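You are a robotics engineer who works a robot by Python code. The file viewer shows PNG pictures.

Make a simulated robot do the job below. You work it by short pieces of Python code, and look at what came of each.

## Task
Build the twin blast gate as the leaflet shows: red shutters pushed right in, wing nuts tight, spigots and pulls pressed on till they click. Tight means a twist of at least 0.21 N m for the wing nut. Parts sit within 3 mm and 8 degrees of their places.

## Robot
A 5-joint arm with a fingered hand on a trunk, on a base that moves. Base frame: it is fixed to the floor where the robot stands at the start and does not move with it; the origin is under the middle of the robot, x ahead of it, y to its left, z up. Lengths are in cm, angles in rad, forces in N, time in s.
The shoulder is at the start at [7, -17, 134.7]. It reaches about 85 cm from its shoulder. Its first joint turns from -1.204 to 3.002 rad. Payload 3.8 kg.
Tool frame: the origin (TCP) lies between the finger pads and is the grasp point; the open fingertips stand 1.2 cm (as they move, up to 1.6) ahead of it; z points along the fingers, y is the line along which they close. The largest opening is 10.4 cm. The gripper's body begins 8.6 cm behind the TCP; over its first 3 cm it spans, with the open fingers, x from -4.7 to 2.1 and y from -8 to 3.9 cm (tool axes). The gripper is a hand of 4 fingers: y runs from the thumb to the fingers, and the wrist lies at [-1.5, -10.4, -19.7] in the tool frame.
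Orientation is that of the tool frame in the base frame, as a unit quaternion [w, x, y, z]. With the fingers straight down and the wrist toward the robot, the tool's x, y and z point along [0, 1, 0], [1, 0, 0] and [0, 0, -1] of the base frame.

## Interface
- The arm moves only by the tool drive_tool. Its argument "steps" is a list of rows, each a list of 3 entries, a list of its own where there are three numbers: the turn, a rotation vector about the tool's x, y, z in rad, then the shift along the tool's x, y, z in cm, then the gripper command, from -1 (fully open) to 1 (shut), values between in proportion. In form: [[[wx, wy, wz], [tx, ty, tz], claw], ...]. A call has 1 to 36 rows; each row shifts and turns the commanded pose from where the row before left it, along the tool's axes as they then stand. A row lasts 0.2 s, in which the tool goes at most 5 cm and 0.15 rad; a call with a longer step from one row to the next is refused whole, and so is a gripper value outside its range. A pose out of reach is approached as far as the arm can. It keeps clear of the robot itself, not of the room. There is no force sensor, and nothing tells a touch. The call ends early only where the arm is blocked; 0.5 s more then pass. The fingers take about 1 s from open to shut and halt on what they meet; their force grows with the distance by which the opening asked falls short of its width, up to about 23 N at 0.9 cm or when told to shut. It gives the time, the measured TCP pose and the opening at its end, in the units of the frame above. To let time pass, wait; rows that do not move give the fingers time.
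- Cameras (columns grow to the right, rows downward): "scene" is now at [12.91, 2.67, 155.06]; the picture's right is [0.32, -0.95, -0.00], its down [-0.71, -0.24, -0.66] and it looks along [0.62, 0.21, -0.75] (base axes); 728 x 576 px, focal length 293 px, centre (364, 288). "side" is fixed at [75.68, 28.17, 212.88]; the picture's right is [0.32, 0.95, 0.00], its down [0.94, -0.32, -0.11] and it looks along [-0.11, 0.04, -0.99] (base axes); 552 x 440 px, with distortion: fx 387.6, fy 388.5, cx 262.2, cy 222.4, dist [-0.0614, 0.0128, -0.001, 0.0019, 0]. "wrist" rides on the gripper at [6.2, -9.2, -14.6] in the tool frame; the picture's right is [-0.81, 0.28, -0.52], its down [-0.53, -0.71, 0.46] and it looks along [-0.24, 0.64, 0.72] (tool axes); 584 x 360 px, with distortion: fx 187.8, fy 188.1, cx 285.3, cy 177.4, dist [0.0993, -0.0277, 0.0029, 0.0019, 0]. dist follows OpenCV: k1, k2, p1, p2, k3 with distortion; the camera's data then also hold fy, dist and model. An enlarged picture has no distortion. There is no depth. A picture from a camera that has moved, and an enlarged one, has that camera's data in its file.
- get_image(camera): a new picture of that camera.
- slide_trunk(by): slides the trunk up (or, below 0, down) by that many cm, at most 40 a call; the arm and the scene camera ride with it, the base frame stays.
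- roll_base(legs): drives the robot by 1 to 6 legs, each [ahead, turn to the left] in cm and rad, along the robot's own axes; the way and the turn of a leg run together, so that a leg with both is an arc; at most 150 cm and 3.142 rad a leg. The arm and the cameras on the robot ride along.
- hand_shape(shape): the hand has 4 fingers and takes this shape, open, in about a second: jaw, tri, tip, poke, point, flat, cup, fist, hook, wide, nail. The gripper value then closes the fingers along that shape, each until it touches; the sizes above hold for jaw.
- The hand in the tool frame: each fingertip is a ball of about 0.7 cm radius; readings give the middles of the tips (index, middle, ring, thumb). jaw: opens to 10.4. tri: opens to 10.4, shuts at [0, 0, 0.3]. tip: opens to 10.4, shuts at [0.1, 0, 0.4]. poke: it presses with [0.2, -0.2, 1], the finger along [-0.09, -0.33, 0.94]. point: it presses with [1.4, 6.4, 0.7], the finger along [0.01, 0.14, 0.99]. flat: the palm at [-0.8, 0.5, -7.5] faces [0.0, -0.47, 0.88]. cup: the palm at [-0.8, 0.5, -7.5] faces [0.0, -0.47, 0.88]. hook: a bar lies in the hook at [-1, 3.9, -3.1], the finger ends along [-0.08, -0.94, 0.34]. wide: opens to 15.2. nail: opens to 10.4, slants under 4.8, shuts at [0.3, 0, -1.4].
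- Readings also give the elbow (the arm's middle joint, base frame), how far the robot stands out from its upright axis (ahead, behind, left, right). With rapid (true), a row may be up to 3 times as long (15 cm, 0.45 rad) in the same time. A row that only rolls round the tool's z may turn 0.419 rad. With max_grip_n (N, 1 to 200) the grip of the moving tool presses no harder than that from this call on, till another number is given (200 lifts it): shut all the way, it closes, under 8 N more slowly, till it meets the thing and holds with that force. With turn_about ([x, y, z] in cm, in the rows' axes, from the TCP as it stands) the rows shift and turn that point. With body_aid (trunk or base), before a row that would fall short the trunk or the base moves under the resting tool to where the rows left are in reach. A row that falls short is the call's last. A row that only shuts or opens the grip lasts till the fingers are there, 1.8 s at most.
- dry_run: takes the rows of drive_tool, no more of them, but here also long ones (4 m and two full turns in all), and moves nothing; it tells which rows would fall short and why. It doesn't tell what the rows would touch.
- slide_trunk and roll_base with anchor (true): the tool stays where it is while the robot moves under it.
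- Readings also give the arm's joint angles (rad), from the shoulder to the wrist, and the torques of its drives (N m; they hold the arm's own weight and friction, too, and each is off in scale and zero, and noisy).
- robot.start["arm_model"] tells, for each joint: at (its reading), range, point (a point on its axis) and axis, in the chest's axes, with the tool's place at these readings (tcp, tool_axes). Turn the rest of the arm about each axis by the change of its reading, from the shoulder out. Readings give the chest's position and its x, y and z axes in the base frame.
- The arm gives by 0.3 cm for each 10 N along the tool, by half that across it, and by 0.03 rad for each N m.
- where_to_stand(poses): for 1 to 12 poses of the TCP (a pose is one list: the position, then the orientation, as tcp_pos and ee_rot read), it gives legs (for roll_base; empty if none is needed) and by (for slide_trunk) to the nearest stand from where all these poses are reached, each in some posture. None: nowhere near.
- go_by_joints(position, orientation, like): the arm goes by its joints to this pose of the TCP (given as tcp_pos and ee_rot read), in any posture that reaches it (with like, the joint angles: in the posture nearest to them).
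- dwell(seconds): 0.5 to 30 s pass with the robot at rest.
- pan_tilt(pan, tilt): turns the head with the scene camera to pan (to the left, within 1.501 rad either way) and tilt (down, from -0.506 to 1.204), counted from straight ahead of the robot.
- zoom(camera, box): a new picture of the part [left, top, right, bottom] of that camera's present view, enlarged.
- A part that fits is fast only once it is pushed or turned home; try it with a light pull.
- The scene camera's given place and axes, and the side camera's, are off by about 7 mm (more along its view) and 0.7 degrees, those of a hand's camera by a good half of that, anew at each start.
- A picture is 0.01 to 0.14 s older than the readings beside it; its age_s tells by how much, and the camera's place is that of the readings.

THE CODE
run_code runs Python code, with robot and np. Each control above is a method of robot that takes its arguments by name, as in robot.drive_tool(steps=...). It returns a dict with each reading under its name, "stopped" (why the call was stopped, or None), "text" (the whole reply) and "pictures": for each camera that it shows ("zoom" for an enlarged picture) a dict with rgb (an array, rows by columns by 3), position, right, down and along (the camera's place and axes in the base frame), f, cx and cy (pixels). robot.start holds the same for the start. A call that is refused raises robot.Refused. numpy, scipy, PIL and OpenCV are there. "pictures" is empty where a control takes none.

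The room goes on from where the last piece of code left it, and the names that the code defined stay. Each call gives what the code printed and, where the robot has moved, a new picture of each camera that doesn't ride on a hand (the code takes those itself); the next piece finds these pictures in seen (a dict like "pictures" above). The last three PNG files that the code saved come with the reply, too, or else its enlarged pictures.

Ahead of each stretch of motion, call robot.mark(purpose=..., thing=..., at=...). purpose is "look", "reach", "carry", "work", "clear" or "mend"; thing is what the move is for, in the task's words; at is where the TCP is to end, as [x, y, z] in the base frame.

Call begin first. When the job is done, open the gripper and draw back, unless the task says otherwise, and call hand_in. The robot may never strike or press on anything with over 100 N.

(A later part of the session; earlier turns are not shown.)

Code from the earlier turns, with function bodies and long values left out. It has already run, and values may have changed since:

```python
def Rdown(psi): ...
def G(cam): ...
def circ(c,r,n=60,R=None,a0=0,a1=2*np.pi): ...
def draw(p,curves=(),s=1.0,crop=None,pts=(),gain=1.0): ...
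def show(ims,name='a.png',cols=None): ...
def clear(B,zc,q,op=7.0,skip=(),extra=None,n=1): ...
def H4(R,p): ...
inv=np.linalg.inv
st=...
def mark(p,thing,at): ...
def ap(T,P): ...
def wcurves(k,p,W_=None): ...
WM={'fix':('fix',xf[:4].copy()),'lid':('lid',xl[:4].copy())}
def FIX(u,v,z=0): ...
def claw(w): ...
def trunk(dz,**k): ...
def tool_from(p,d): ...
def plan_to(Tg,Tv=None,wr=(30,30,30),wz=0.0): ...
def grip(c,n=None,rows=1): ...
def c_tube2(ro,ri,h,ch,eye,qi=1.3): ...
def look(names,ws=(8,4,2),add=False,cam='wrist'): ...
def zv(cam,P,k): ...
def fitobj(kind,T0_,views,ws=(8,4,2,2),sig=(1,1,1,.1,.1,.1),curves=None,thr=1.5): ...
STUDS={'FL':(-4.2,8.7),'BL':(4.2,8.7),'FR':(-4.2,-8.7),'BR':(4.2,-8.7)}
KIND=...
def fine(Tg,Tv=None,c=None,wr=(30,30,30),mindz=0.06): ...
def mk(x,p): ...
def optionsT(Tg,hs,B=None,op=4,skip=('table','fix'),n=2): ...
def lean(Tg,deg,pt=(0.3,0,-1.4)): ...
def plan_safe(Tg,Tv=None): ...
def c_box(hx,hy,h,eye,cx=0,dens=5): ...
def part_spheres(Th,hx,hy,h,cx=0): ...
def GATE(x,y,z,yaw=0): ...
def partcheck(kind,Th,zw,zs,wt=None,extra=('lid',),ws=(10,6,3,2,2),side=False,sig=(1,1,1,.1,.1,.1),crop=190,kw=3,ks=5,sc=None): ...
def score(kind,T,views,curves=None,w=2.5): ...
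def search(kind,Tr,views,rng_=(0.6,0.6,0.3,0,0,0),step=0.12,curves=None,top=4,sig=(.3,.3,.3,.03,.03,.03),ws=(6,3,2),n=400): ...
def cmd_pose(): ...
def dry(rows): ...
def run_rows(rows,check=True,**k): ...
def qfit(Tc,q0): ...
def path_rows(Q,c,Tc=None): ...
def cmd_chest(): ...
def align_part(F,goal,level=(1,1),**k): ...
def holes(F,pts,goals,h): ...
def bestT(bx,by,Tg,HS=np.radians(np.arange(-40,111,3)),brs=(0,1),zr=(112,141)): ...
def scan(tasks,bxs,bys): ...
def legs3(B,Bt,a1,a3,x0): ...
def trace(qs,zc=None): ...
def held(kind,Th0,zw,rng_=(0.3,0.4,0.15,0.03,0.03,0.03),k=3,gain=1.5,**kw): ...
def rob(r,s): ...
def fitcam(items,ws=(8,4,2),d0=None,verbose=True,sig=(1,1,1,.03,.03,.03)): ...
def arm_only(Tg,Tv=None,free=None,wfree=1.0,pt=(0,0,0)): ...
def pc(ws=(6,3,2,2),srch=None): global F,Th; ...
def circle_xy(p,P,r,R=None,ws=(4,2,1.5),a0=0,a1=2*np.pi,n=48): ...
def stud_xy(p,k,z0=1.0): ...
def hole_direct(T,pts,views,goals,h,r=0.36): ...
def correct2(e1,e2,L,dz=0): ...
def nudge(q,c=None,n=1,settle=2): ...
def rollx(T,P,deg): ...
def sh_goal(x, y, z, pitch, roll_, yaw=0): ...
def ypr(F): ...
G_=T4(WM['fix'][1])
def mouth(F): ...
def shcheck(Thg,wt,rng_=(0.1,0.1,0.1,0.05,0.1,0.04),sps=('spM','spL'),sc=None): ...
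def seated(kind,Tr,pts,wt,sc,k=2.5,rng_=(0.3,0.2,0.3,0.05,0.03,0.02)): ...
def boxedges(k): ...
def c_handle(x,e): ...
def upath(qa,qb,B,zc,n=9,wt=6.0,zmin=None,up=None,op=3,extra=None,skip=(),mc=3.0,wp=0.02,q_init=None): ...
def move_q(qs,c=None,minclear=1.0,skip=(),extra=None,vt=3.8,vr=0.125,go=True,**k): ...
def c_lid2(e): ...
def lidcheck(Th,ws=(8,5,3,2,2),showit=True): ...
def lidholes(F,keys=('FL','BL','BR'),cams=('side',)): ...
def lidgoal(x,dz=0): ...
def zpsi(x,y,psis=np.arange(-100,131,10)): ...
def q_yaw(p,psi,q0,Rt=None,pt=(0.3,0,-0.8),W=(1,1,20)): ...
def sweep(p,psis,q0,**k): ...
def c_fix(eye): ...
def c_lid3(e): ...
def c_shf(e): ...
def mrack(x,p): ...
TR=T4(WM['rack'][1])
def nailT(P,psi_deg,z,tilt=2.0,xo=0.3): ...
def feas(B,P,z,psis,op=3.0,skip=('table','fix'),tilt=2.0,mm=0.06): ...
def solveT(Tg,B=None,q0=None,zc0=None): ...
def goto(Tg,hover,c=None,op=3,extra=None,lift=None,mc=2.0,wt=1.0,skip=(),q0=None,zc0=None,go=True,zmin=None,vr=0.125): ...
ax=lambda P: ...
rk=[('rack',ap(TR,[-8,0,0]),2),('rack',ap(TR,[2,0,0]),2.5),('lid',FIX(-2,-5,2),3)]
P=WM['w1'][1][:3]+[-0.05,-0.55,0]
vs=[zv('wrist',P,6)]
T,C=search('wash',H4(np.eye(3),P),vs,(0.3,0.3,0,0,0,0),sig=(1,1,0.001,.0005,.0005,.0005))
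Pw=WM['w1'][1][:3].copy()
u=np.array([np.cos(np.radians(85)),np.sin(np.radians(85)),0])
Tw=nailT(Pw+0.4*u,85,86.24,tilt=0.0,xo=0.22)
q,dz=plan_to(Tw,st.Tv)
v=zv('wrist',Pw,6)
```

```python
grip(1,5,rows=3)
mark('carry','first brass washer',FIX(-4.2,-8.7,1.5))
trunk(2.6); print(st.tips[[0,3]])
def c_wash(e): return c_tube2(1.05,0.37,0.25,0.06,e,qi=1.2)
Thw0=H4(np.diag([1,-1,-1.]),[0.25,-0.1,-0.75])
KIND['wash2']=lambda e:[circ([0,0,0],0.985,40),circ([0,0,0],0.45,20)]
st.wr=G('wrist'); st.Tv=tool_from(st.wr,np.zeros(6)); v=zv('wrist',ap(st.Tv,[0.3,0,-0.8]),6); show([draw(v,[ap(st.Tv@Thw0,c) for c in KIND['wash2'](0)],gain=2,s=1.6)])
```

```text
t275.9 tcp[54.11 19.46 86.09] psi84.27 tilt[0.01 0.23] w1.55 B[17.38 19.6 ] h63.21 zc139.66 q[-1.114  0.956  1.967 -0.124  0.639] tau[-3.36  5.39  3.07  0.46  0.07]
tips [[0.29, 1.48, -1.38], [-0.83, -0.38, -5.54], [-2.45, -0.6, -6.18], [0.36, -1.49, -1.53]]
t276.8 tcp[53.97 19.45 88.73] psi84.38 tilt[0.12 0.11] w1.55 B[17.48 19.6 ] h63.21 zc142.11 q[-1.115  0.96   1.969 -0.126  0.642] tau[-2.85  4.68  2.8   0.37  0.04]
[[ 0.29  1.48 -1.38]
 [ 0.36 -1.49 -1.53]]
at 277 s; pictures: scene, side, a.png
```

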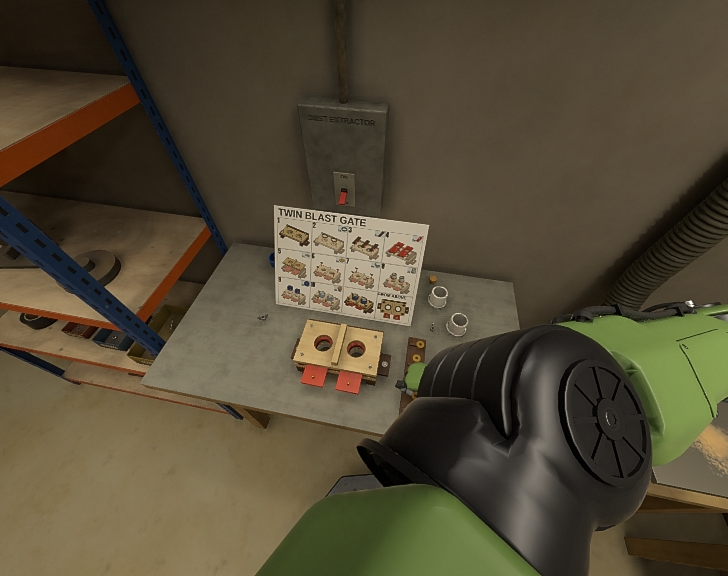

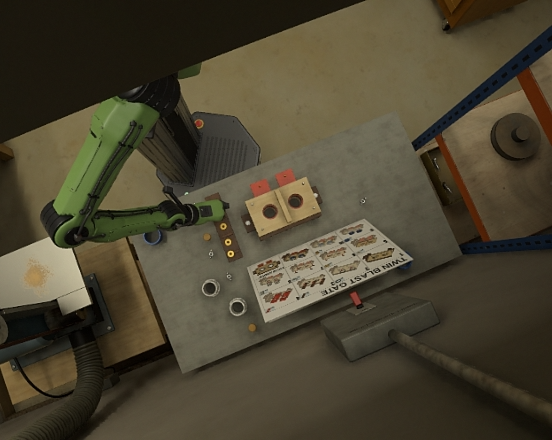

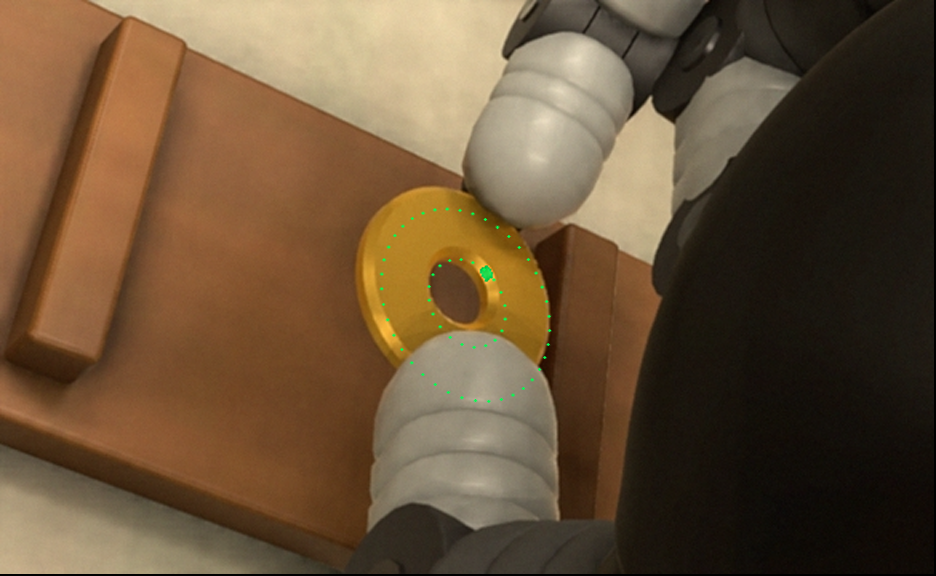

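```python
ZL=FIX(0,0,2.09)[2]
KIND['wash']=lambda e:c_tube2(1.1,0.34,0.25,0.08,e,qi=1.2)
Thw=held('wash',H4(np.diag([1,-1,-1.]),[0.33,0,-0.75]),[[0,0,0]],rng_=(0.15,0.15,0.05,0.05,0.05,0),k=6,sig=(.3,.3,.05,.05,.05,.001))
def studT(k,psi,Th,z): 
    R=Rdown(np.radians(psi)); return H4(R,FIX(*STUDS[k],z)-R@Th[:3,3])
Tg=studT('FR',85,Thw,2.09+0.25); exw=np.array([[*Thw[:3,3],1.1]]); exw=np.array([[0.33+a,b,-0.6,0.3] for a,b in ((0.8,0),(-0.8,0),(0,0.8),(0,-0.8))])
goto(Tg,1.8,op=1.6,extra=exw,mc=2.2)
gw=[('lid',FIX(-3,-6,2),2.2),('lid',FIX(-3,5,2),3),('shR',FIX(-8,-4.3,0.8),3)]
gs=[('lid',FIX(0,0,2),5),('fix',FIX(0,0,2),5),'shL','spig1']
def overstud(kind,Th,k,h,gw=None,gs=None,sig=(.3,.3,.1,.06,.06,.001),cams=('wrist','scene'),rng_=(0.15,0.15,0.05,0.05,0.05,0)):
    look(gw or globals()['gw']); look(gs or globals()['gs'],cam='scene')
    Tr=st.Tv@Th; vs=[zv(c,Tr[:3,3],6) for c in cams]
    T,C=search(kind,Tr,vs,rng_,sig=sig); F=inv(G_)@T; e=ap(F,[0,0,-h])-[*STUDS[k],3.3]; Tn=inv(st.Tv)@T
    print('error at the tip',e,'tilt',np.degrees(F[:2,2]).round(1),'in tool',Tn[:3,3],'tips',st.tips[[0,3]].tolist())
    S=FIX(*STUDS[k],3.3); show([draw(v,c,gain=1.7,crop=(Tr[:3,3],150 if v['cam']=='wrist' else 75),s=1.7 if v['cam']=='wrist' else 3.4,pts=[S]) for v,c in zip(vs,C)]); return Tn,F,e
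Thw,F,e=overstud('wash',Thw,'FR',0.25)
```

```text
scores [122, 122, 122, 122]
[-0.    -0.    -0.    -0.001  0.001 -0.   ] wrist:146/192 med0.28
in tool [ 0.39  -0.03  -0.831] world tilt [-1.1  0.3] vs guess [ 0.4  1.  -0. ]
goal q [-0.993  1.43   2.266 -0.467  1.118] zc 135.82 travel 142.1 margin 0.16
[55. 21. 90.] psi 84 tilt 0 (2.8, 'rib2') | [55. 23. 91.] psi 85 tilt 0 (3.2, 'fix') | [56. 24. 92.] psi 85 tilt 0 (2.6, 'fix') | [56. 26. 94.] psi 85 tilt 0 (2.3, 'fix') | [56. 28. 95.] psi 85 tilt 0 (2.3, 'stud2') | [57. 29. 96.] psi 85 tilt 0 (2.6, 'stud2') | [57. 30. 97.] psi 85 tilt 0 (3.5, 'stud2') | [57. 32. 99.] psi 85 tilt 0 (4.8, 'stud2') | 
rows 9 off 0.02 share 0.4 clear 2.3 stud2
t279.0 tcp[56.75 31.8  98.72] psi84.84 tilt[-0.11  0.01] w1.55 B[17.32 19.5 ] h63.21 zc142.13 q[-0.991  1.429  2.271 -0.478  1.117] tau[ 2.31  7.43  2.45  0.29 -0.02]
t280.1 tcp[56.67 31.93 94.34] psi84.96 tilt[-0.23  0.01] w1.55 B[17.36 19.48] h63.21 zc137.52 q[-0.99   1.428  2.271 -0.475  1.115] tau[1.61 7.66 2.27 0.29 0.  ]
cam wrist [-0.074 -0.015  0.13   0.001 -0.001 -0.   ] 349 / 429 med 0.17
seen tcp [56.693 32.012 94.153] psi 84.94 tilt [-0.18  0.22]
cam scene [-0.033 -0.054  0.019 -0.     0.     0.   ] 419 / 495 med 0.12
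scores [259, 258, 258, 258]
[ 0.001  0.001  0.002  0.    -0.002  0.   ] wrist:131/192 med0.35 scene:162/192 med0.32
error at the tip [-0.084  0.182  0.58 ] tilt [ 0.4 -0.7] in tool [ 0.405 -0.09  -0.881] tips [[0.29, 1.48, -1.38], [0.36, -1.49, -1.53]]
at 280 s; pictures: scene, side, a.png
```

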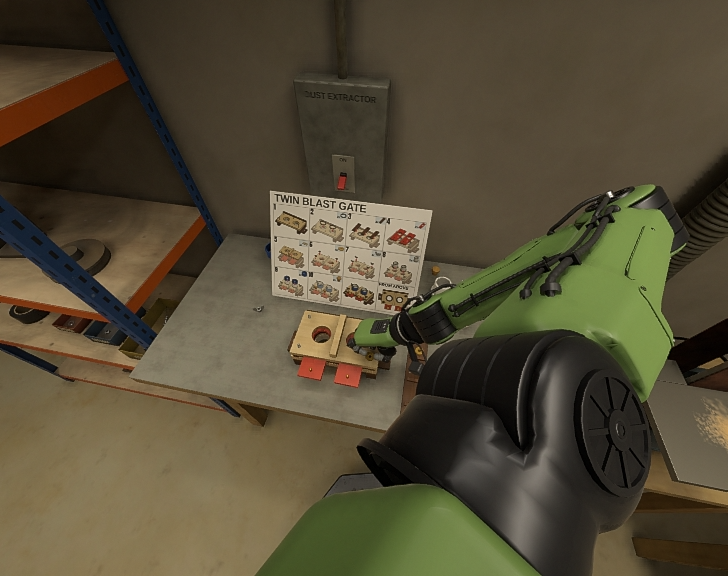

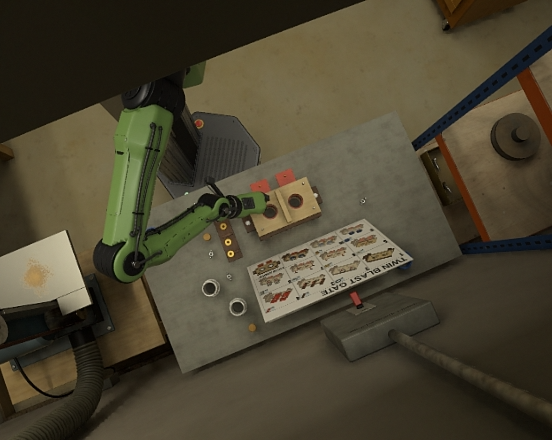

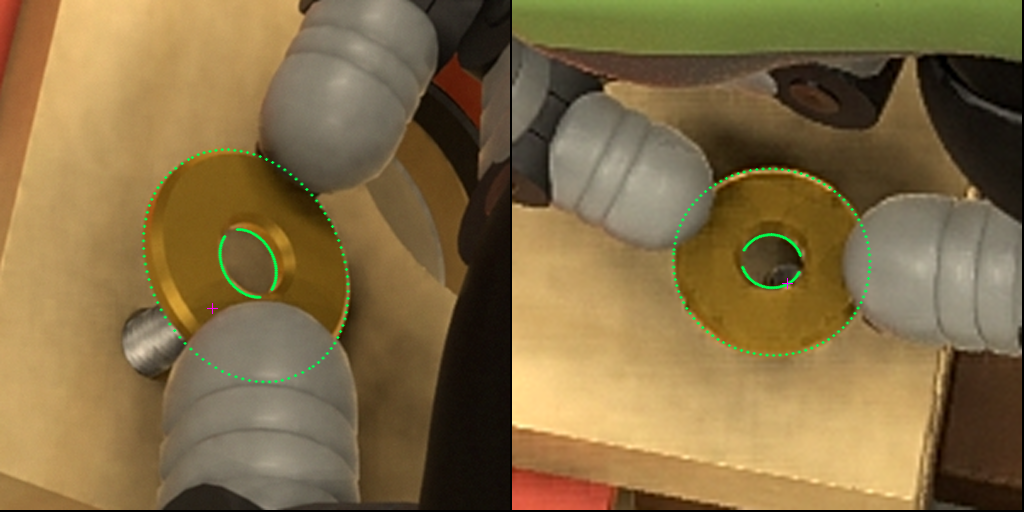

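```python
def step(dx,dy,dz):
    fine(H4(st.Tv[:3,:3],st.Tv[:3,3]+G_[:3,:3]@np.array([dx,dy,dz])))
step(-0.9*e[0],-0.9*e[1],-e[2]+0.15)
Thw,F,e=overstud('wash',Thw,'FR',0.25)
```

```text
dq [-0.002 -0.007 -0.007  0.007 -0.007] trunk -0.23 err (np.float64(0.0), array([-0., -0., -0.]))
t280.8 tcp[56.86 31.69 94.01] psi84.96 tilt[-0.23  0.01] w1.55 B[17.4  19.49] h63.21 zc137.52 q[-0.991  1.421  2.264 -0.468  1.107] tau[1.83 7.68 3.1  0.25 0.02]
t281.3 tcp[56.81 31.68 93.77] psi84.73 tilt[-0.23 -0.1 ] w1.55 B[17.44 19.66] h63.21 zc137.32 q[-0.993  1.422  2.264 -0.469  1.11 ] tau[2.29 8.52 3.09 0.19 0.12]
cam wrist [-0.088 -0.037 -0.017  0.003  0.    -0.001] 351 / 421 med 0.16
seen tcp [56.79  31.813 93.777] psi 84.92 tilt [-0.23  0.15]
cam scene [-0.021 -0.055 -0.071  0.     0.    -0.   ] 449 / 506 med 0.13
scores [236, 235, 235, 235]
[ 0.001 -0.001 -0.001  0.003  0.001  0.   ] wrist:140/192 med0.45 scene:144/192 med0.53
error at the tip [-0.007 -0.032  0.22 ] tilt [0.  0.5] in tool [ 0.412 -0.097 -0.898] tips [[0.29, 1.48, -1.38], [0.36, -1.49, -1.53]]
at 281 s; pictures: scene, side, a.png
```

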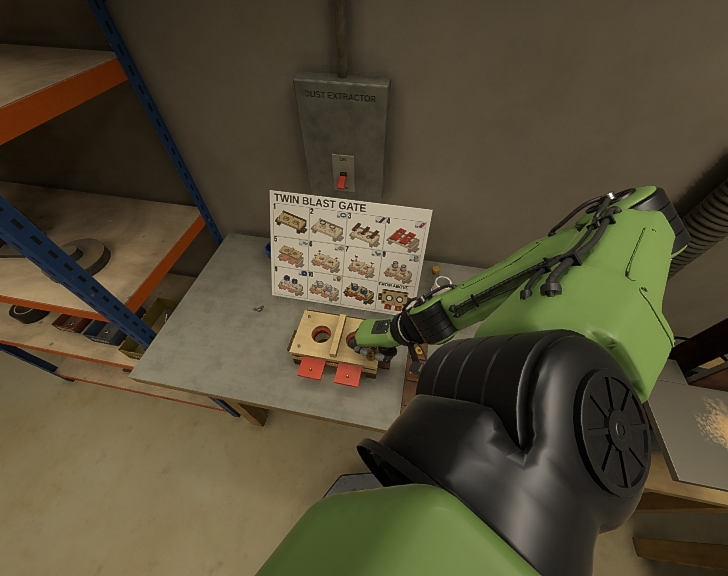

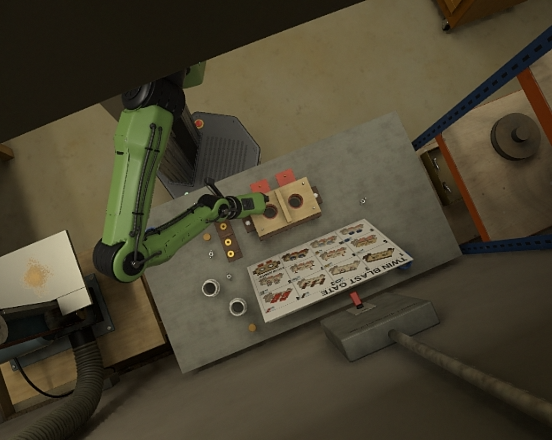

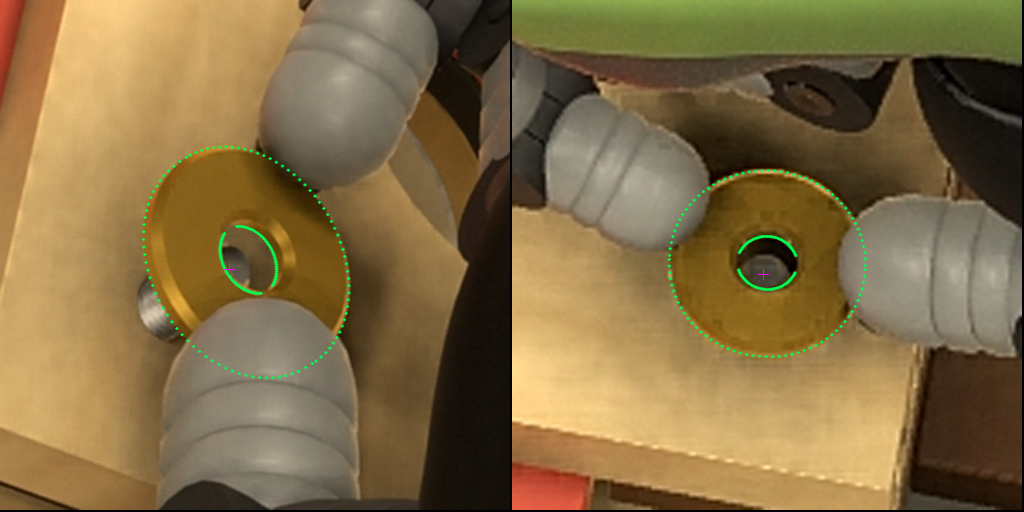

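```python
trunk(-1.3)
st.wr=G('wrist'); st.Tv=tool_from(st.wr,np.zeros(6)); a=draw(zv('wrist',FIX(-4.2,-8.7,2.5),6),gain=1.7)
print(st.tips[[0,3]])
mark('clear','first brass washer',st.T[:3,3]+[0,0,7])
grip(claw(2.6),rows=2)
T2=nailT(WM['w2'][1][:3],75,86.25,tilt=0,xo=0.25); q,zc=solveT(T2); print(q,zc)
trunk(zc+2.5-st.zc)
look(gw); b=draw(zv('wrist',FIX(-4.2,-8.7,2.5),6),[ap(GATE(-4.2,-8.7,2.34),c) for c in KIND['wash2'](0)],gain=1.7); show([a,b])
```

```text
t282.1 tcp[56.64 31.69 92.54] psi84.84 tilt[-0.22  0.12] w1.55 B[17.45 19.62] h63.21 zc136.0 q[-0.991  1.424  2.265 -0.471  1.11 ] tau[ 1.96  7.3   2.47  0.38 -0.01]
[[ 0.29  1.48 -1.38]
 [ 0.36 -1.49 -1.53]]
t283.5 tcp[56.64 31.67 92.53] psi84.84 tilt[-0.22  0.12] w2.9 B[17.44 19.62] h63.21 zc136.02 q[-0.991  1.422  2.265 -0.471  1.11 ] tau[1.85 7.57 2.98 0.21 0.05]
tips [[0.15, 2.2, -1.29], [-0.86, -0.47, -4.82], [-2.53, -0.71, -5.62], [0.16, -2.21, -1.42]]
[-1.017  0.988  1.868 -0.149  0.818] 140.51463320391406
t284.9 tcp[56.7  31.63 99.33] psi84.73 tilt[-0.35 -0.1 ] w2.9 B[17.33 19.58] h63.21 zc142.96 q[-0.993  1.424  2.267 -0.473  1.112] tau[2.09 7.63 3.29 0.17 0.08]
cam wrist [-0.121 -0.043  0.051  0.001 -0.001 -0.   ] 475 / 510 med 0.16
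seen tcp [56.727 31.692 99.376] psi 84.86 tilt [-0.27  0.02]
at 285 s; pictures: scene, side, a.png
```

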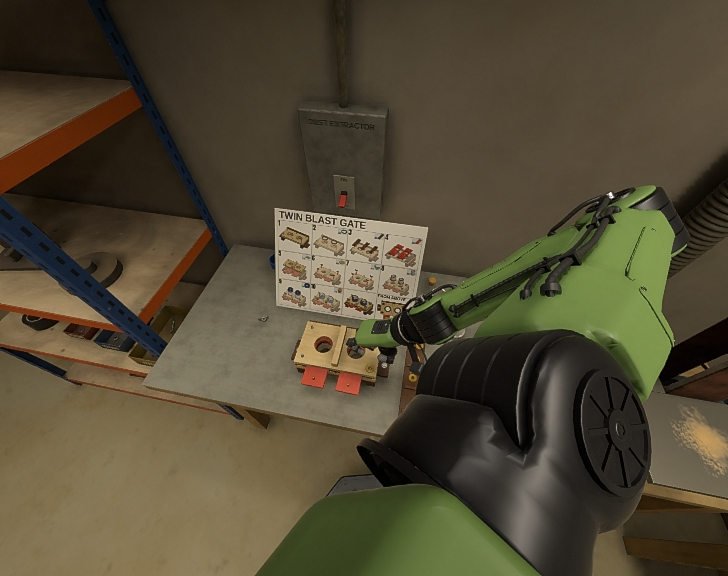

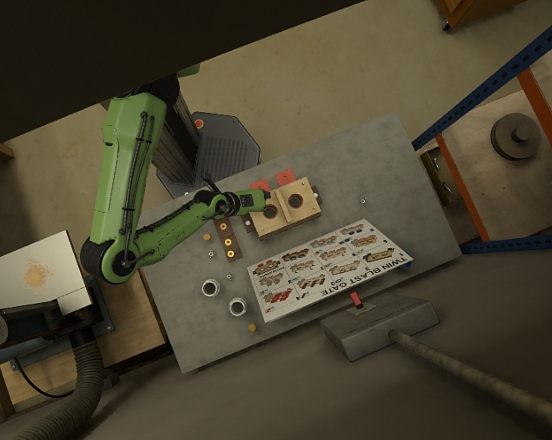

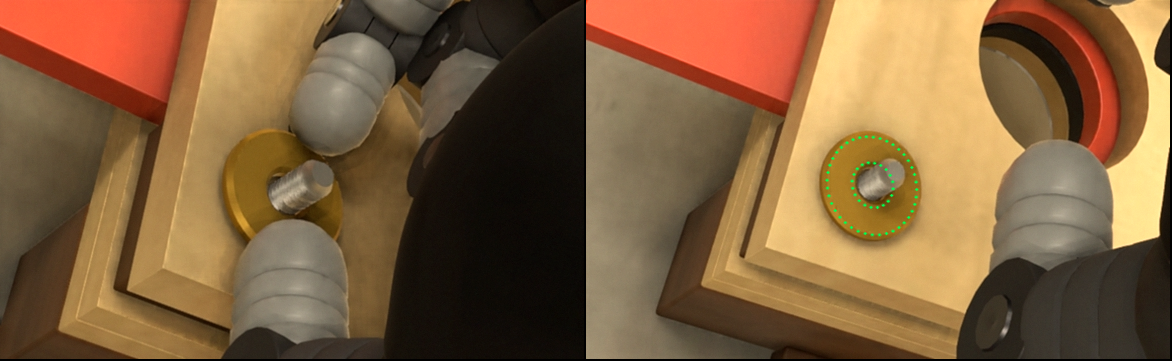

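```python
def whover(k,psi,zs,off=0.0):
    u=np.array([np.cos(np.radians(psi)),np.sin(np.radians(psi)),0])
    return nailT(WM[k][1][:3]+off*u,psi,zs-0.51,tilt=0.0,xo=0.25)
def wlook(k,Tg,rk):
    look(rk); print('goal-seen',Tg[:3,3]-st.Tv[:3,3],'reading z',st.T[2,3],st.tips[[0,3]].tolist())
    v=zv('wrist',WM[k][1][:3]+[0,0,0.5],3); show([draw(st.wr,wcurves('rack',st.wr),gain=1.4),draw(v,wcurves(k,v),gain=1.6)])
T2=whover('w2',72,86.75); mark('reach','second brass washer',T2[:3,3])
goto(T2,2.0,op=2.9,mc=2.0)
rk=[('rack',ap(TR,[-8,0,0]),2.5),('rack',ap(TR,[-1,0,0]),2.5),('lid',FIX(-2,-5,2),3)]
wlook('w2',T2,rk)
```

```text
goal q [-0.997  0.951  1.861 -0.177  0.825] zc 141.0 travel 143.0 margin 0.16
[57. 30. 98.] psi 83 tilt 0 (4.6, 'stud2') | [58. 29. 97.] psi 81 tilt 0 (3.2, 'stud2') | [58. 28. 95.] psi 80 tilt 0 (2.5, 'stud2') | [59. 26. 94.] psi 78 tilt 0 (2.0, 'fix') | [59. 25. 92.] psi 77 tilt 0 (2.0, 'fix') | [59. 24. 91.] psi 75 tilt 0 (2.5, 'fix') | [59. 22. 90.] psi 73 tilt 0 (3.1, 'pull1') | [60. 21. 88.] psi 71 tilt 0 (1.4, 'pull1') | 
rows 9 off 0.01 share 0.4 clear 1.3 pull1
t287.1 tcp[59.54 20.49 88.08] psi72.05 tilt[0.04 0.23] w2.87 B[17.51 19.66] h63.21 zc143.08 q[-0.995  0.942  1.854 -0.168  0.817] tau[-1.74  8.02  2.98  0.26  0.06]
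cam wrist [-0.038 -0.052 -0.048 -0.001 -0.001 -0.001] 359 / 411 med 0.13
seen tcp [59.532 20.539 88.141] psi 71.97 tilt [-0.02  0.17]
goal-seen [-0.003  0.051 -1.901] reading z 88.08 [[0.15, 2.2, -1.29], [0.16, -2.21, -1.42]]
at 287 s; pictures: scene, side, a.png
```

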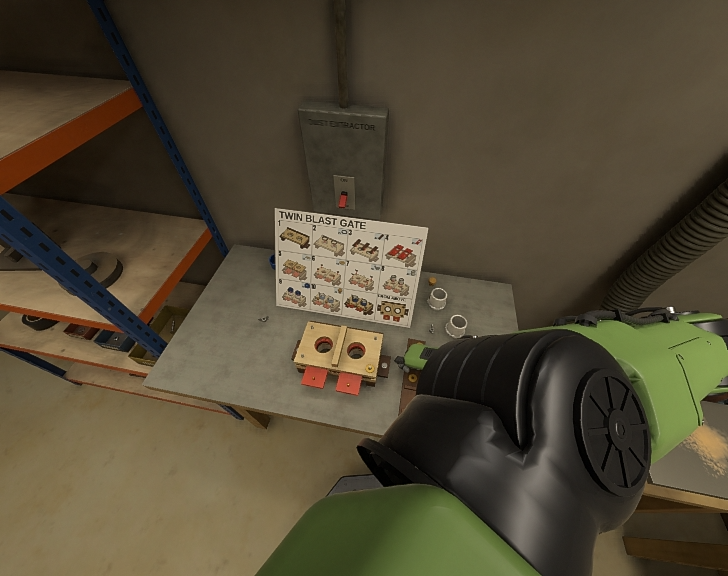

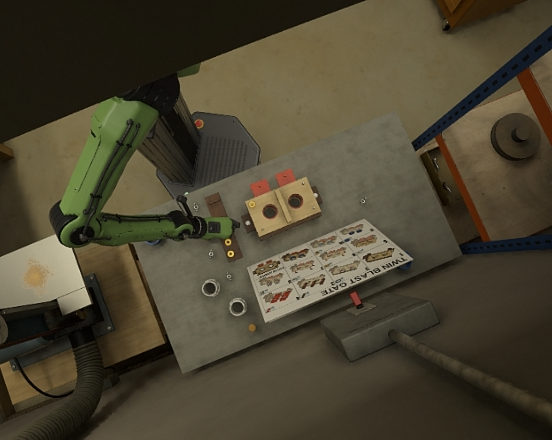

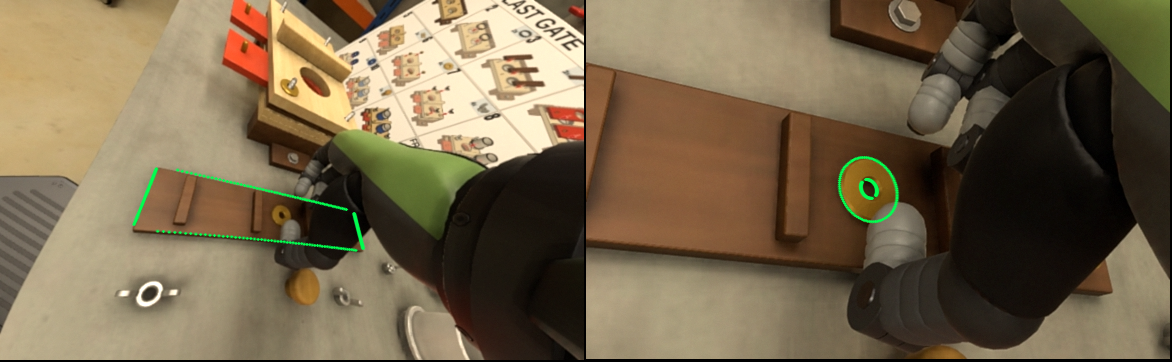

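```python
def wpick(dz,name,stud,lift=2.2):
    trunk(dz); print(st.tips[[0,3]].tolist())
    grip(1,5,rows=5)
    mark('carry',name,FIX(*STUDS[stud],1.5))
    trunk(lift); print(st.tips[[0,3]].tolist())
    return held('wash',H4(np.diag([1,-1,-1.]),[0.33,-0.05,-0.87]),[[0,0,0]],rng_=(0.25,0.2,0.05,0.1,0.1,0),k=6,sig=(.3,.3,.05,.1,.1,.001))
Thw=wpick(-1.93,'second brass washer','BR')
```

```text
t288.0 tcp[59.53 20.38 86.21] psi72.05 tilt[0.02 0.11] w2.87 B[17.4  19.64] h63.21 zc141.15 q[-0.997  0.948  1.857 -0.169  0.824] tau[-2.59  6.97  2.4   0.42  0.01]
[[0.18, 2.26, -1.47], [0.16, -2.21, -1.42]]
t290.1 tcp[59.53 20.36 86.22] psi72.05 tilt[0.02 0.11] w1.38 B[17.41 19.62] h63.21 zc141.16 q[-0.997  0.948  1.857 -0.169  0.824] tau[-2.35  7.79  2.56  0.29  0.04]
tips [[0.38, 1.38, -1.34], [-0.84, -0.29, -5.63], [-2.45, -0.65, -6.36], [0.38, -1.63, -1.42]]
t290.9 tcp[59.54 20.49 88.57] psi72.05 tilt[-0.08  0.24] w1.38 B[17.34 19.61] h63.22 zc143.37 q[-0.997  0.944  1.854 -0.169  0.819] tau[-2.91  6.96  2.75  0.37  0.06]
[[0.38, 1.38, -1.34], [0.35, -1.64, -1.47]]
scores [119, 119, 119, 118]
[ 0.006  0.012  0.016  0.001 -0.001  0.   ] wrist:135/192 med0.49
in tool [ 0.42  -0.191 -0.894] world tilt [0.1 2.1] vs guess [2.2 0.5 0. ]
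at 291 s; pictures: scene, side, a.png
```

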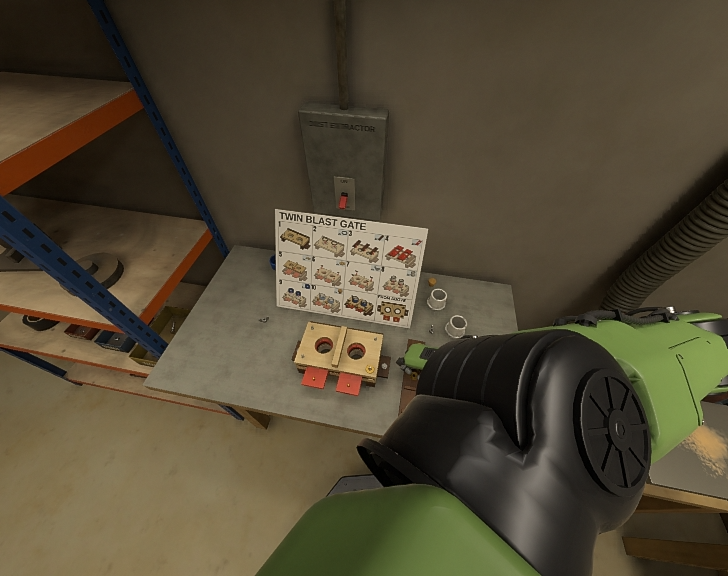

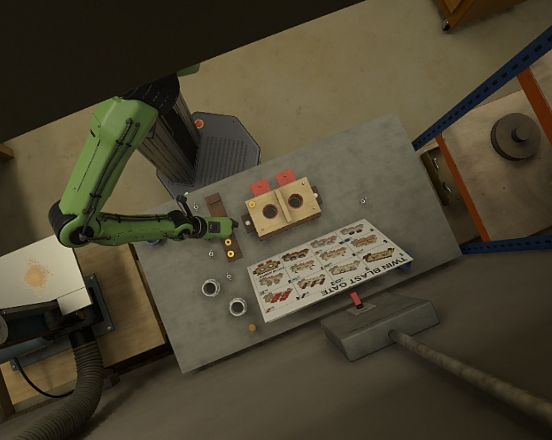

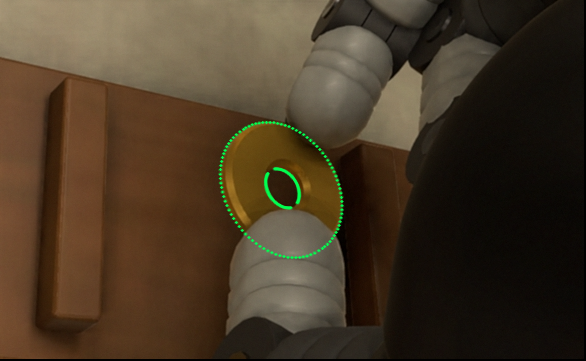

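```python
Tg=studT('BR',80,Thw,2.09+0.25)
goto(Tg,1.7,op=1.6,extra=exw,mc=2.2)
gw=[('lid',FIX(-2,-6,2),2.0),('lid',FIX(-3,5,2),3),('shR',FIX(-8,-4.3,0.8),3)]
Thw,F,e=overstud('wash',Thw,'BR',0.25)
```

```text
goal q [-0.953  1.529  2.014 -0.268  1.293] zc 136.97 travel 143.4 margin 0.2
[60. 22. 90.] psi 73 tilt 0 (2.7, 'rib3') | [61. 23. 91.] psi 74 tilt 0 (3.3, 'fix') | [62. 25. 92.] psi 75 tilt 0 (2.8, 'fix') | [63. 26. 94.] psi 76 tilt 0 (2.6, 'fix') | [64. 28. 95.] psi 77 tilt 0 (2.7, 'stud3') | [64. 29. 96.] psi 78 tilt 0 (2.7, 'stud3') | [65. 31. 97.] psi 79 tilt 0 (3.5, 'stud3') | [65. 32. 99.] psi 79 tilt 0 (4.8, 'stud3') | 
rows 9 off 0.04 share 0.4 clear 2.2 pull1
t293.2 tcp[65.37 32.54 98.59] psi79.90 tilt[-0.23  0.02] w1.38 B[17.52 19.62] h63.21 zc143.28 q[-0.951  1.534  2.018 -0.276  1.299] tau[ 3.01 10.12  1.93  0.11  0.09]
t294.3 tcp[65.27 32.51 94.13] psi80.02 tilt[-0.22  0.13] w1.37 B[17.42 19.67] h63.21 zc138.61 q[-0.951  1.534  2.018 -0.276  1.299] tau[3.05 9.47 1.36 0.17 0.04]
cam wrist [-0.076 -0.042  0.16  -0.001 -0.003  0.001] 525 / 548 med 0.15
seen tcp [65.308 32.658 94.149] psi 79.82 tilt [-0.06 -0.08]
cam scene [-0.013 -0.022  0.05  -0.     0.    -0.   ] 596 / 653 med 0.11
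scores [253, 253, 253, 253]
[ 0.     0.002  0.002 -0.002 -0.002  0.   ] wrist:138/192 med0.26 scene:143/192 med0.35
error at the tip [0.252 0.322 0.376] tilt [-0.4  0.4] in tool [ 0.32  -0.052 -0.68 ] tips [[0.38, 1.38, -1.34], [0.35, -1.64, -1.47]]
at 294 s; pictures: scene, side, a.png
```

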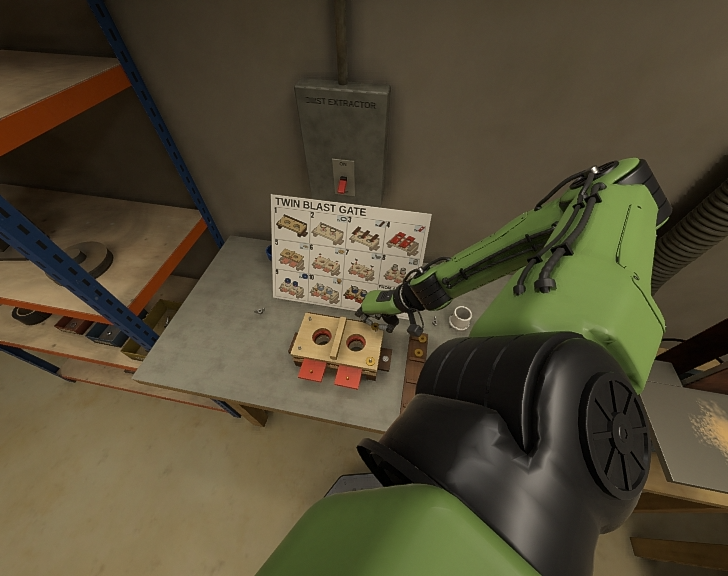

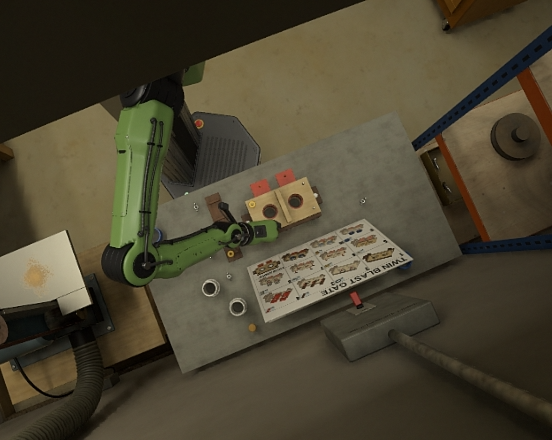

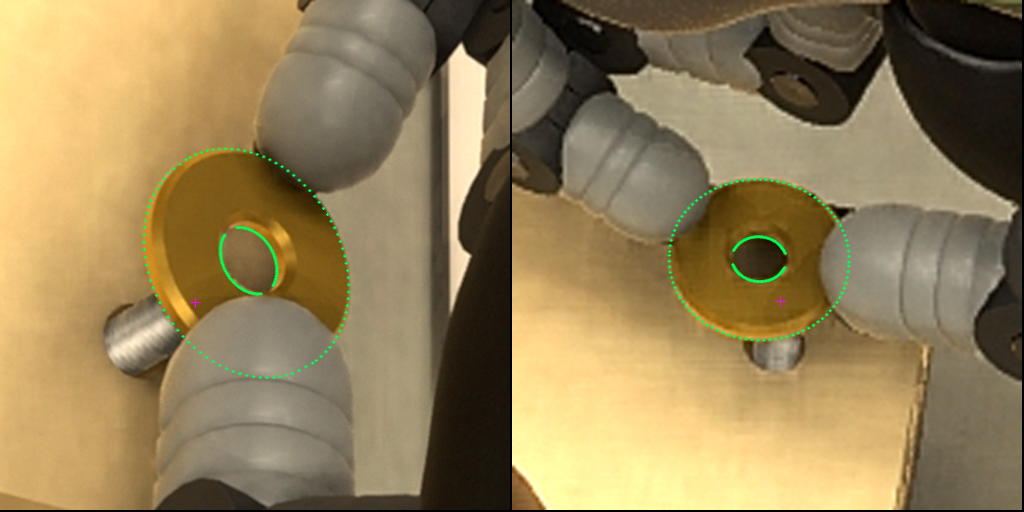

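```python
step(-0.85*e[0],-0.85*e[1],-e[2]+0.12)
Thw,F,e=overstud('wash',Thw,'BR',0.25)
```

```text
dq [-0.002 -0.014  0.001 -0.001 -0.014] trunk -0.03 err (np.float64(0.0), array([-0.,  0., -0.]))
t294.9 tcp[65.09 32.2  93.86] psi79.79 tilt[-0.33  0.14] w1.37 B[17.43 19.64] h63.21 zc138.61 q[-0.953  1.513  2.021 -0.279  1.276] tau[2.57 9.62 1.42 0.14 0.03]
cam wrist [-0.036 -0.091  0.026 -0.    -0.002  0.001] 530 / 548 med 0.14
seen tcp [65.001 32.229 93.882] psi 79.78 tilt [-0.08  0.04]
cam scene [-0.015 -0.031 -0.003 -0.     0.    -0.   ] 615 / 663 med 0.11
scores [249, 249, 249, 249]
[-0.003 -0.002 -0.006 -0.003 -0.002  0.   ] wrist:140/192 med0.55 scene:153/192 med0.27
error at the tip [-0.058 -0.072  0.08 ] tilt [-0.1  0.4] in tool [ 0.298 -0.03  -0.651] tips [[0.38, 1.38, -1.34], [0.35, -1.64, -1.47]]
at 295 s; pictures: scene, side, a.png
```

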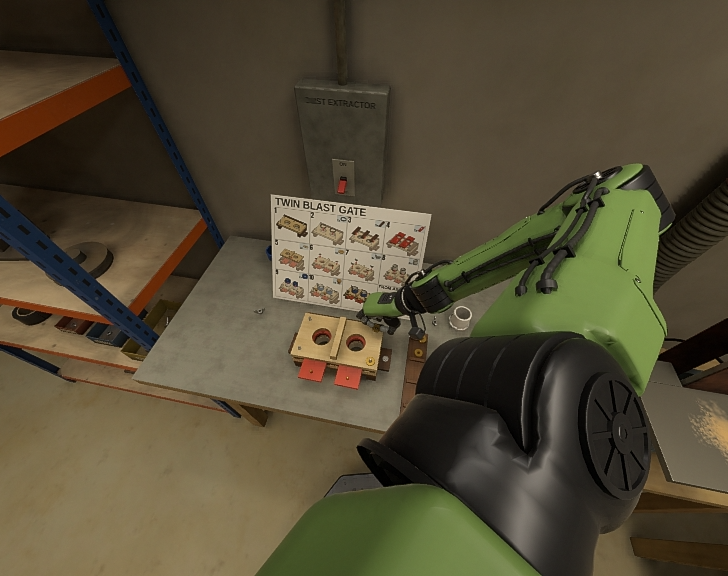

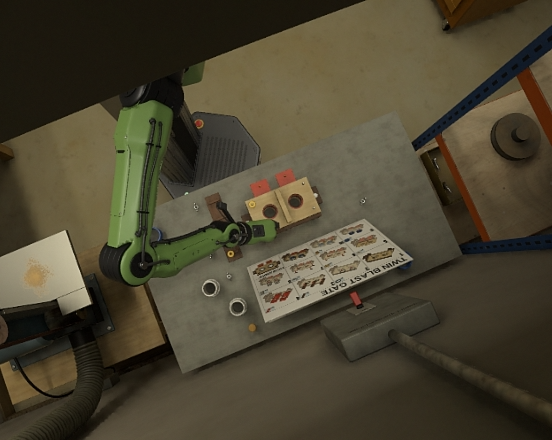

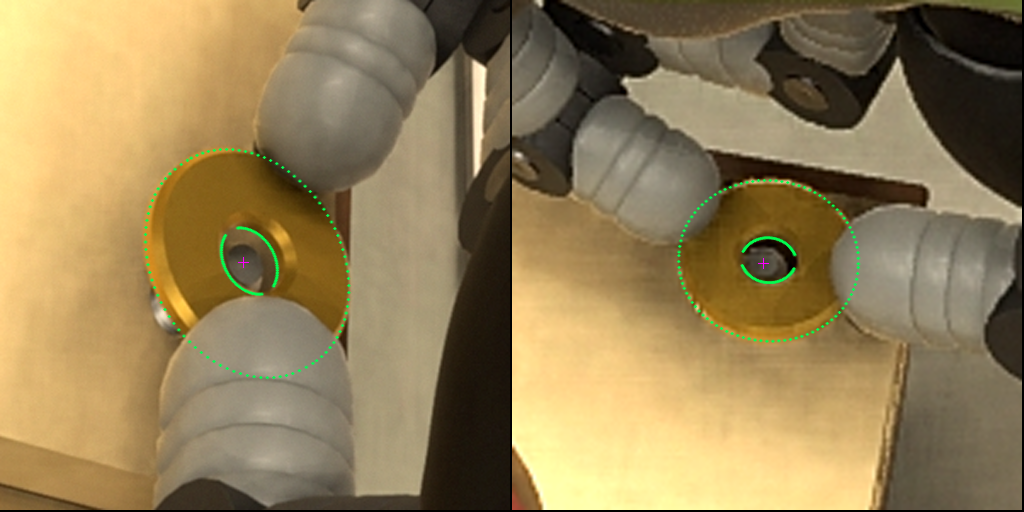

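```python
def wdown(k,dz,Th):
    trunk(dz); look(gw); Tr=st.Tv@Th; v=zv('wrist',Tr[:3,3],6)
    T,C=fitobj('wash',Tr,[v],ws=(6,3,2),sig=(.3,.3,.03,.2,.2,.001)); F=inv(G_)@T; print('washer',F[:3,3]-[*STUDS[k],2.34],'tilt',np.degrees(F[:2,2]).round(1),st.tips[[0,3]].tolist())
    show([draw(v,C[0],gain=1.6)]); return F
F=wdown('BR',-1.15,Thw)
```

```text
t295.8 tcp[65.07 32.31 92.77] psi79.79 tilt[-0.12 -0.1 ] w1.33 B[17.4  19.68] h63.22 zc137.39 q[-0.955  1.518  2.019 -0.278  1.281] tau[ 2.68  9.54  1.64  0.23 -0.04]
cam wrist [-0.009  0.047  0.116 -0.    -0.001  0.003] 518 / 543 med 0.15
seen tcp [65.076 32.272 92.748] psi 79.77 tilt [-0.02 -0.17]
[ 0.027  0.058  0.129 -0.008  0.157  0.   ] wrist:111/192 med0.46
washer [-0.019 -0.078  0.286] tilt [-8.8  2.3] [[0.38, 1.38, -1.34], [0.35, -1.64, -1.47]]
at 296 s; pictures: scene, side, a.png
```

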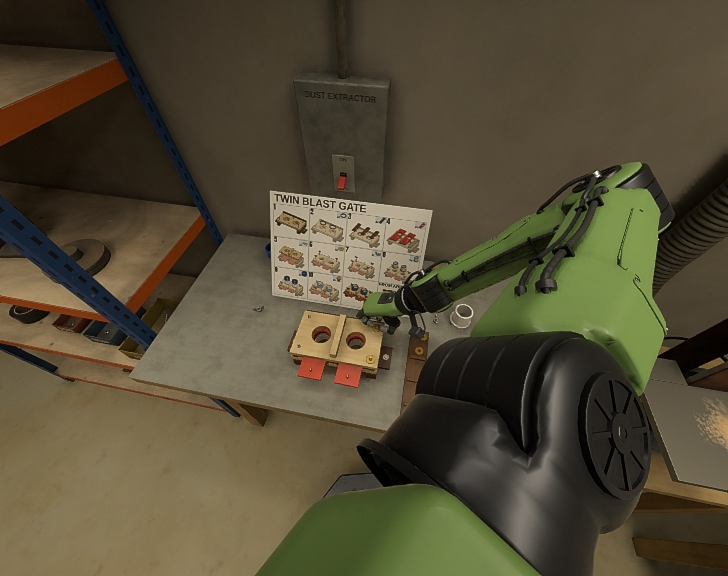

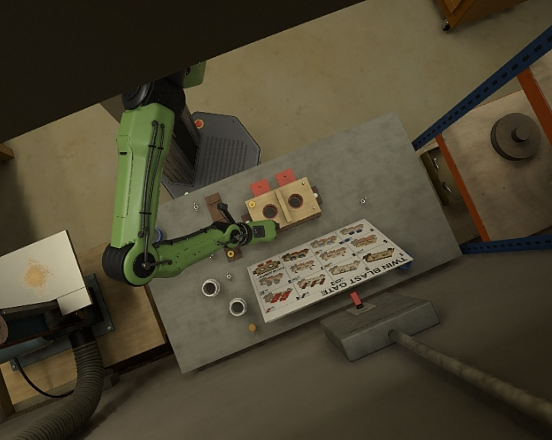

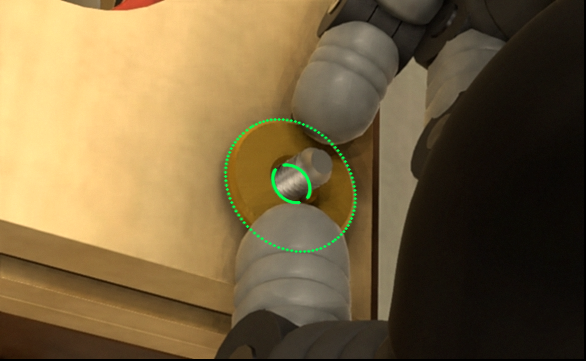

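```python
mark('clear','second brass washer',st.T[:3,3]+[0,0,4])
grip(claw(2.6),rows=2)
T3=whover('w3',88,86.75); q,zc=solveT(T3); print(q,zc)
trunk(zc+2.4-st.zc)
look(gw); b=draw(zv('wrist',FIX(4.2,-8.7,2.5),6),[ap(GATE(4.2,-8.7,2.34),c) for c in KIND['wash2'](0)],gain=1.5); show([b],'b.png')
mark('reach','third brass washer',T3[:3,3])
goto(T3,2.1,op=2.9,mc=1.8)
rk=[('rack',ap(TR,[-6,0,0]),2.5),('rack',ap(TR,[2,0,0]),2.5),('lid',FIX(-2,-5,2),3)]
wlook('w3',T3,rk)
```

```text
t297.2 tcp[65.06 32.26 92.76] psi79.79 tilt[-0.11  0.01] w2.9 B[17.4  19.64] h63.21 zc137.39 q[-0.955  1.517  2.019 -0.278  1.281] tau[3.26 9.6  1.81 0.13 0.13]
tips [[0.23, 2.22, -1.39], [-0.79, -0.38, -4.84], [-2.51, -0.63, -5.61], [0.15, -2.33, -1.5]]
[-1.058  1.247  1.726  0.115  0.882] 138.41443520405537
t298.3 tcp[65.1  32.23 96.1 ] psi79.79 tilt[-0.11  0.01] w2.9 B[17.45 19.65] h63.21 zc140.94 q[-0.955  1.517  2.019 -0.278  1.281] tau[ 3.82 10.01  2.03  0.05  0.07]
cam wrist [-0.036  0.029  0.124 -0.    -0.002  0.   ] 569 / 578 med 0.14
seen tcp [65.062 32.237 96.163] psi 79.76 tilt [-0.08 -0.04]
goal q [-1.059  1.246  1.727  0.114  0.881] zc 138.43 travel 140.9 margin 0.09
[67. 31. 95.] psi 79 tilt 0 (2.1, 'stud3') | [68. 30. 94.] psi 79 tilt 0 (2.1, 'fix') | [69. 28. 93.] psi 79 tilt 0 (1.8, 'fix') | [69. 27. 92.] psi 80 tilt 0 (1.8, 'rail') | [68. 25. 91.] psi 81 tilt 0 (2.0, 'fix') | [67. 24. 90.] psi 83 tilt 0 (2.4, 'fix') | [66. 22. 90.] psi 85 tilt 0 (3.4, 'rib4') | [65. 21. 89.] psi 87 tilt 0 (2.4, 'nut2') | 
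rows 8 off 0.01 share 0.4 clear 1.8 fix
t300.3 tcp[65.02 20.52 88.8 ] psi88.05 tilt[-0.23  0.12] w2.9 B[17.4  19.66] h63.21 zc140.94 q[-1.058  1.244  1.723  0.117  0.876] tau[-0.59  9.19  1.02  0.3   0.12]
t301.1 tcp[65.01 20.52 88.31] psi88.05 tilt[-0.23  0.  ] w2.9 B[17.46 19.55] h63.21 zc140.49 q[-1.056  1.244  1.724  0.115  0.878] tau[-0.06  8.33  1.36  0.42 -0.01]
cam wrist [ 0.003 -0.057  0.087 -0.001 -0.001  0.002] 402 / 500 med 0.16
seen tcp [64.992 20.556 88.416] psi 88.02 tilt [-0.1  -0.02]
goal-seen [-0.056 -0.008 -2.176] reading z 88.31 [[0.23, 2.22, -1.39], [0.15, -2.33, -1.5]]
at 301 s; pictures: scene, side, b.png, a.png
```

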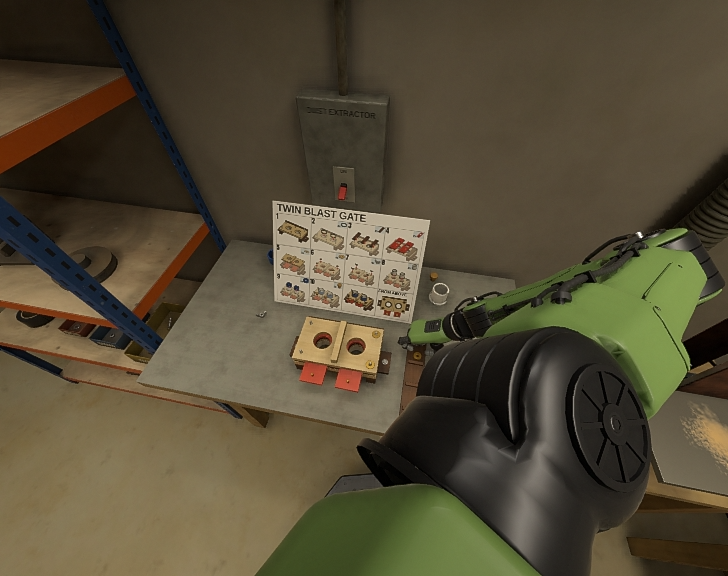

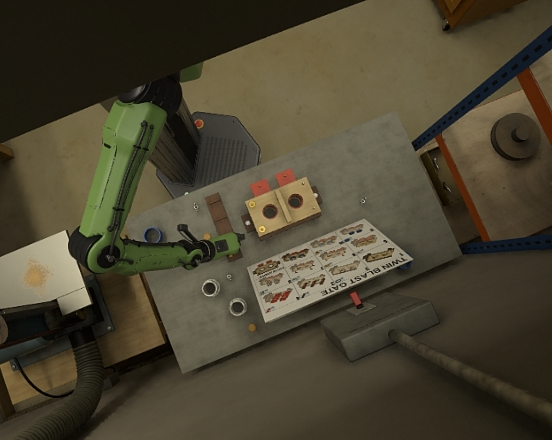

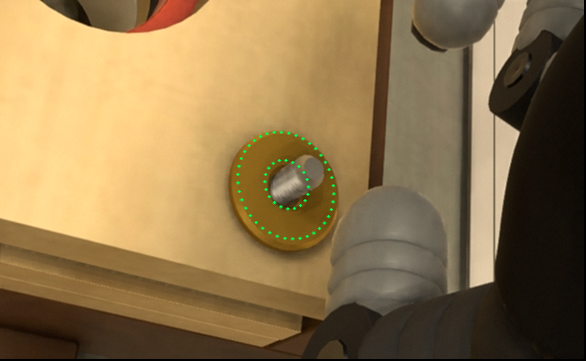

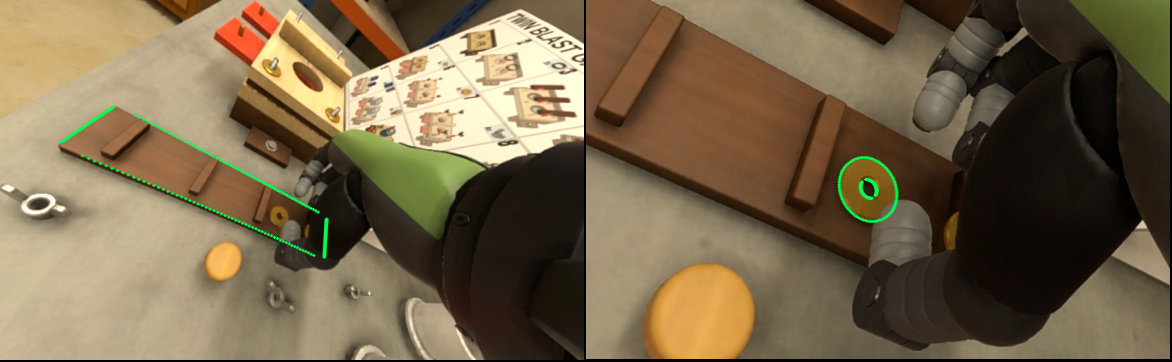

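```python
Thw=wpick(-2.15,'third brass washer','BL',lift=2.4)
for ps in (65,70,80):
    print(ps,solveT(studT('BL',ps,Thw,2.34)))
```

```text
t302.1 tcp[64.95 20.55 86.23] psi88.05 tilt[-0.11  0.  ] w2.9 B[17.38 19.52] h63.21 zc138.43 q[-1.058  1.248  1.726  0.113  0.881] tau[0.08 8.06 1.22 0.36 0.05]
[[0.23, 2.22, -1.39], [0.15, -2.33, -1.5]]
t304.2 tcp[64.98 20.53 86.22] psi88.05 tilt[-0.23  0.12] w1.34 B[17.38 19.49] h63.21 zc138.43 q[-1.056  1.248  1.724  0.115  0.881] tau[-0.58  7.63  1.13  0.26  0.11]
tips [[0.34, 1.44, -1.32], [-0.81, -0.38, -5.56], [-2.47, -0.63, -6.21], [0.28, -1.59, -1.54]]
t305.2 tcp[65.   20.42 88.39] psi88.05 tilt[-0.11  0.  ] w1.33 B[17.44 19.63] h63.21 zc140.73 q[-1.058  1.248  1.724  0.115  0.88 ] tau[-0.4   9.05  1.15  0.33  0.07]
[[0.34, 1.44, -1.32], [0.28, -1.59, -1.54]]
scores [114, 112, 112, 111]
[ 0.004  0.007  0.008  0.007 -0.001  0.   ] wrist:139/192 med0.56
in tool [ 0.599 -0.237 -0.834] world tilt [-0.1  1.3] vs guess [1.3 0.  0. ]
65 (array([-0.901,  2.467,  2.144, -0.543,  2.442]), np.float64(124.17966041369203))
70 (array([-0.847,  2.418,  2.138, -0.459,  2.327]), np.float64(122.92154686501935))
80 (array([-0.771,  2.349,  2.106, -0.288,  2.128]), np.float64(121.12482788479271))
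at 305 s; pictures: scene, side, a.png
```

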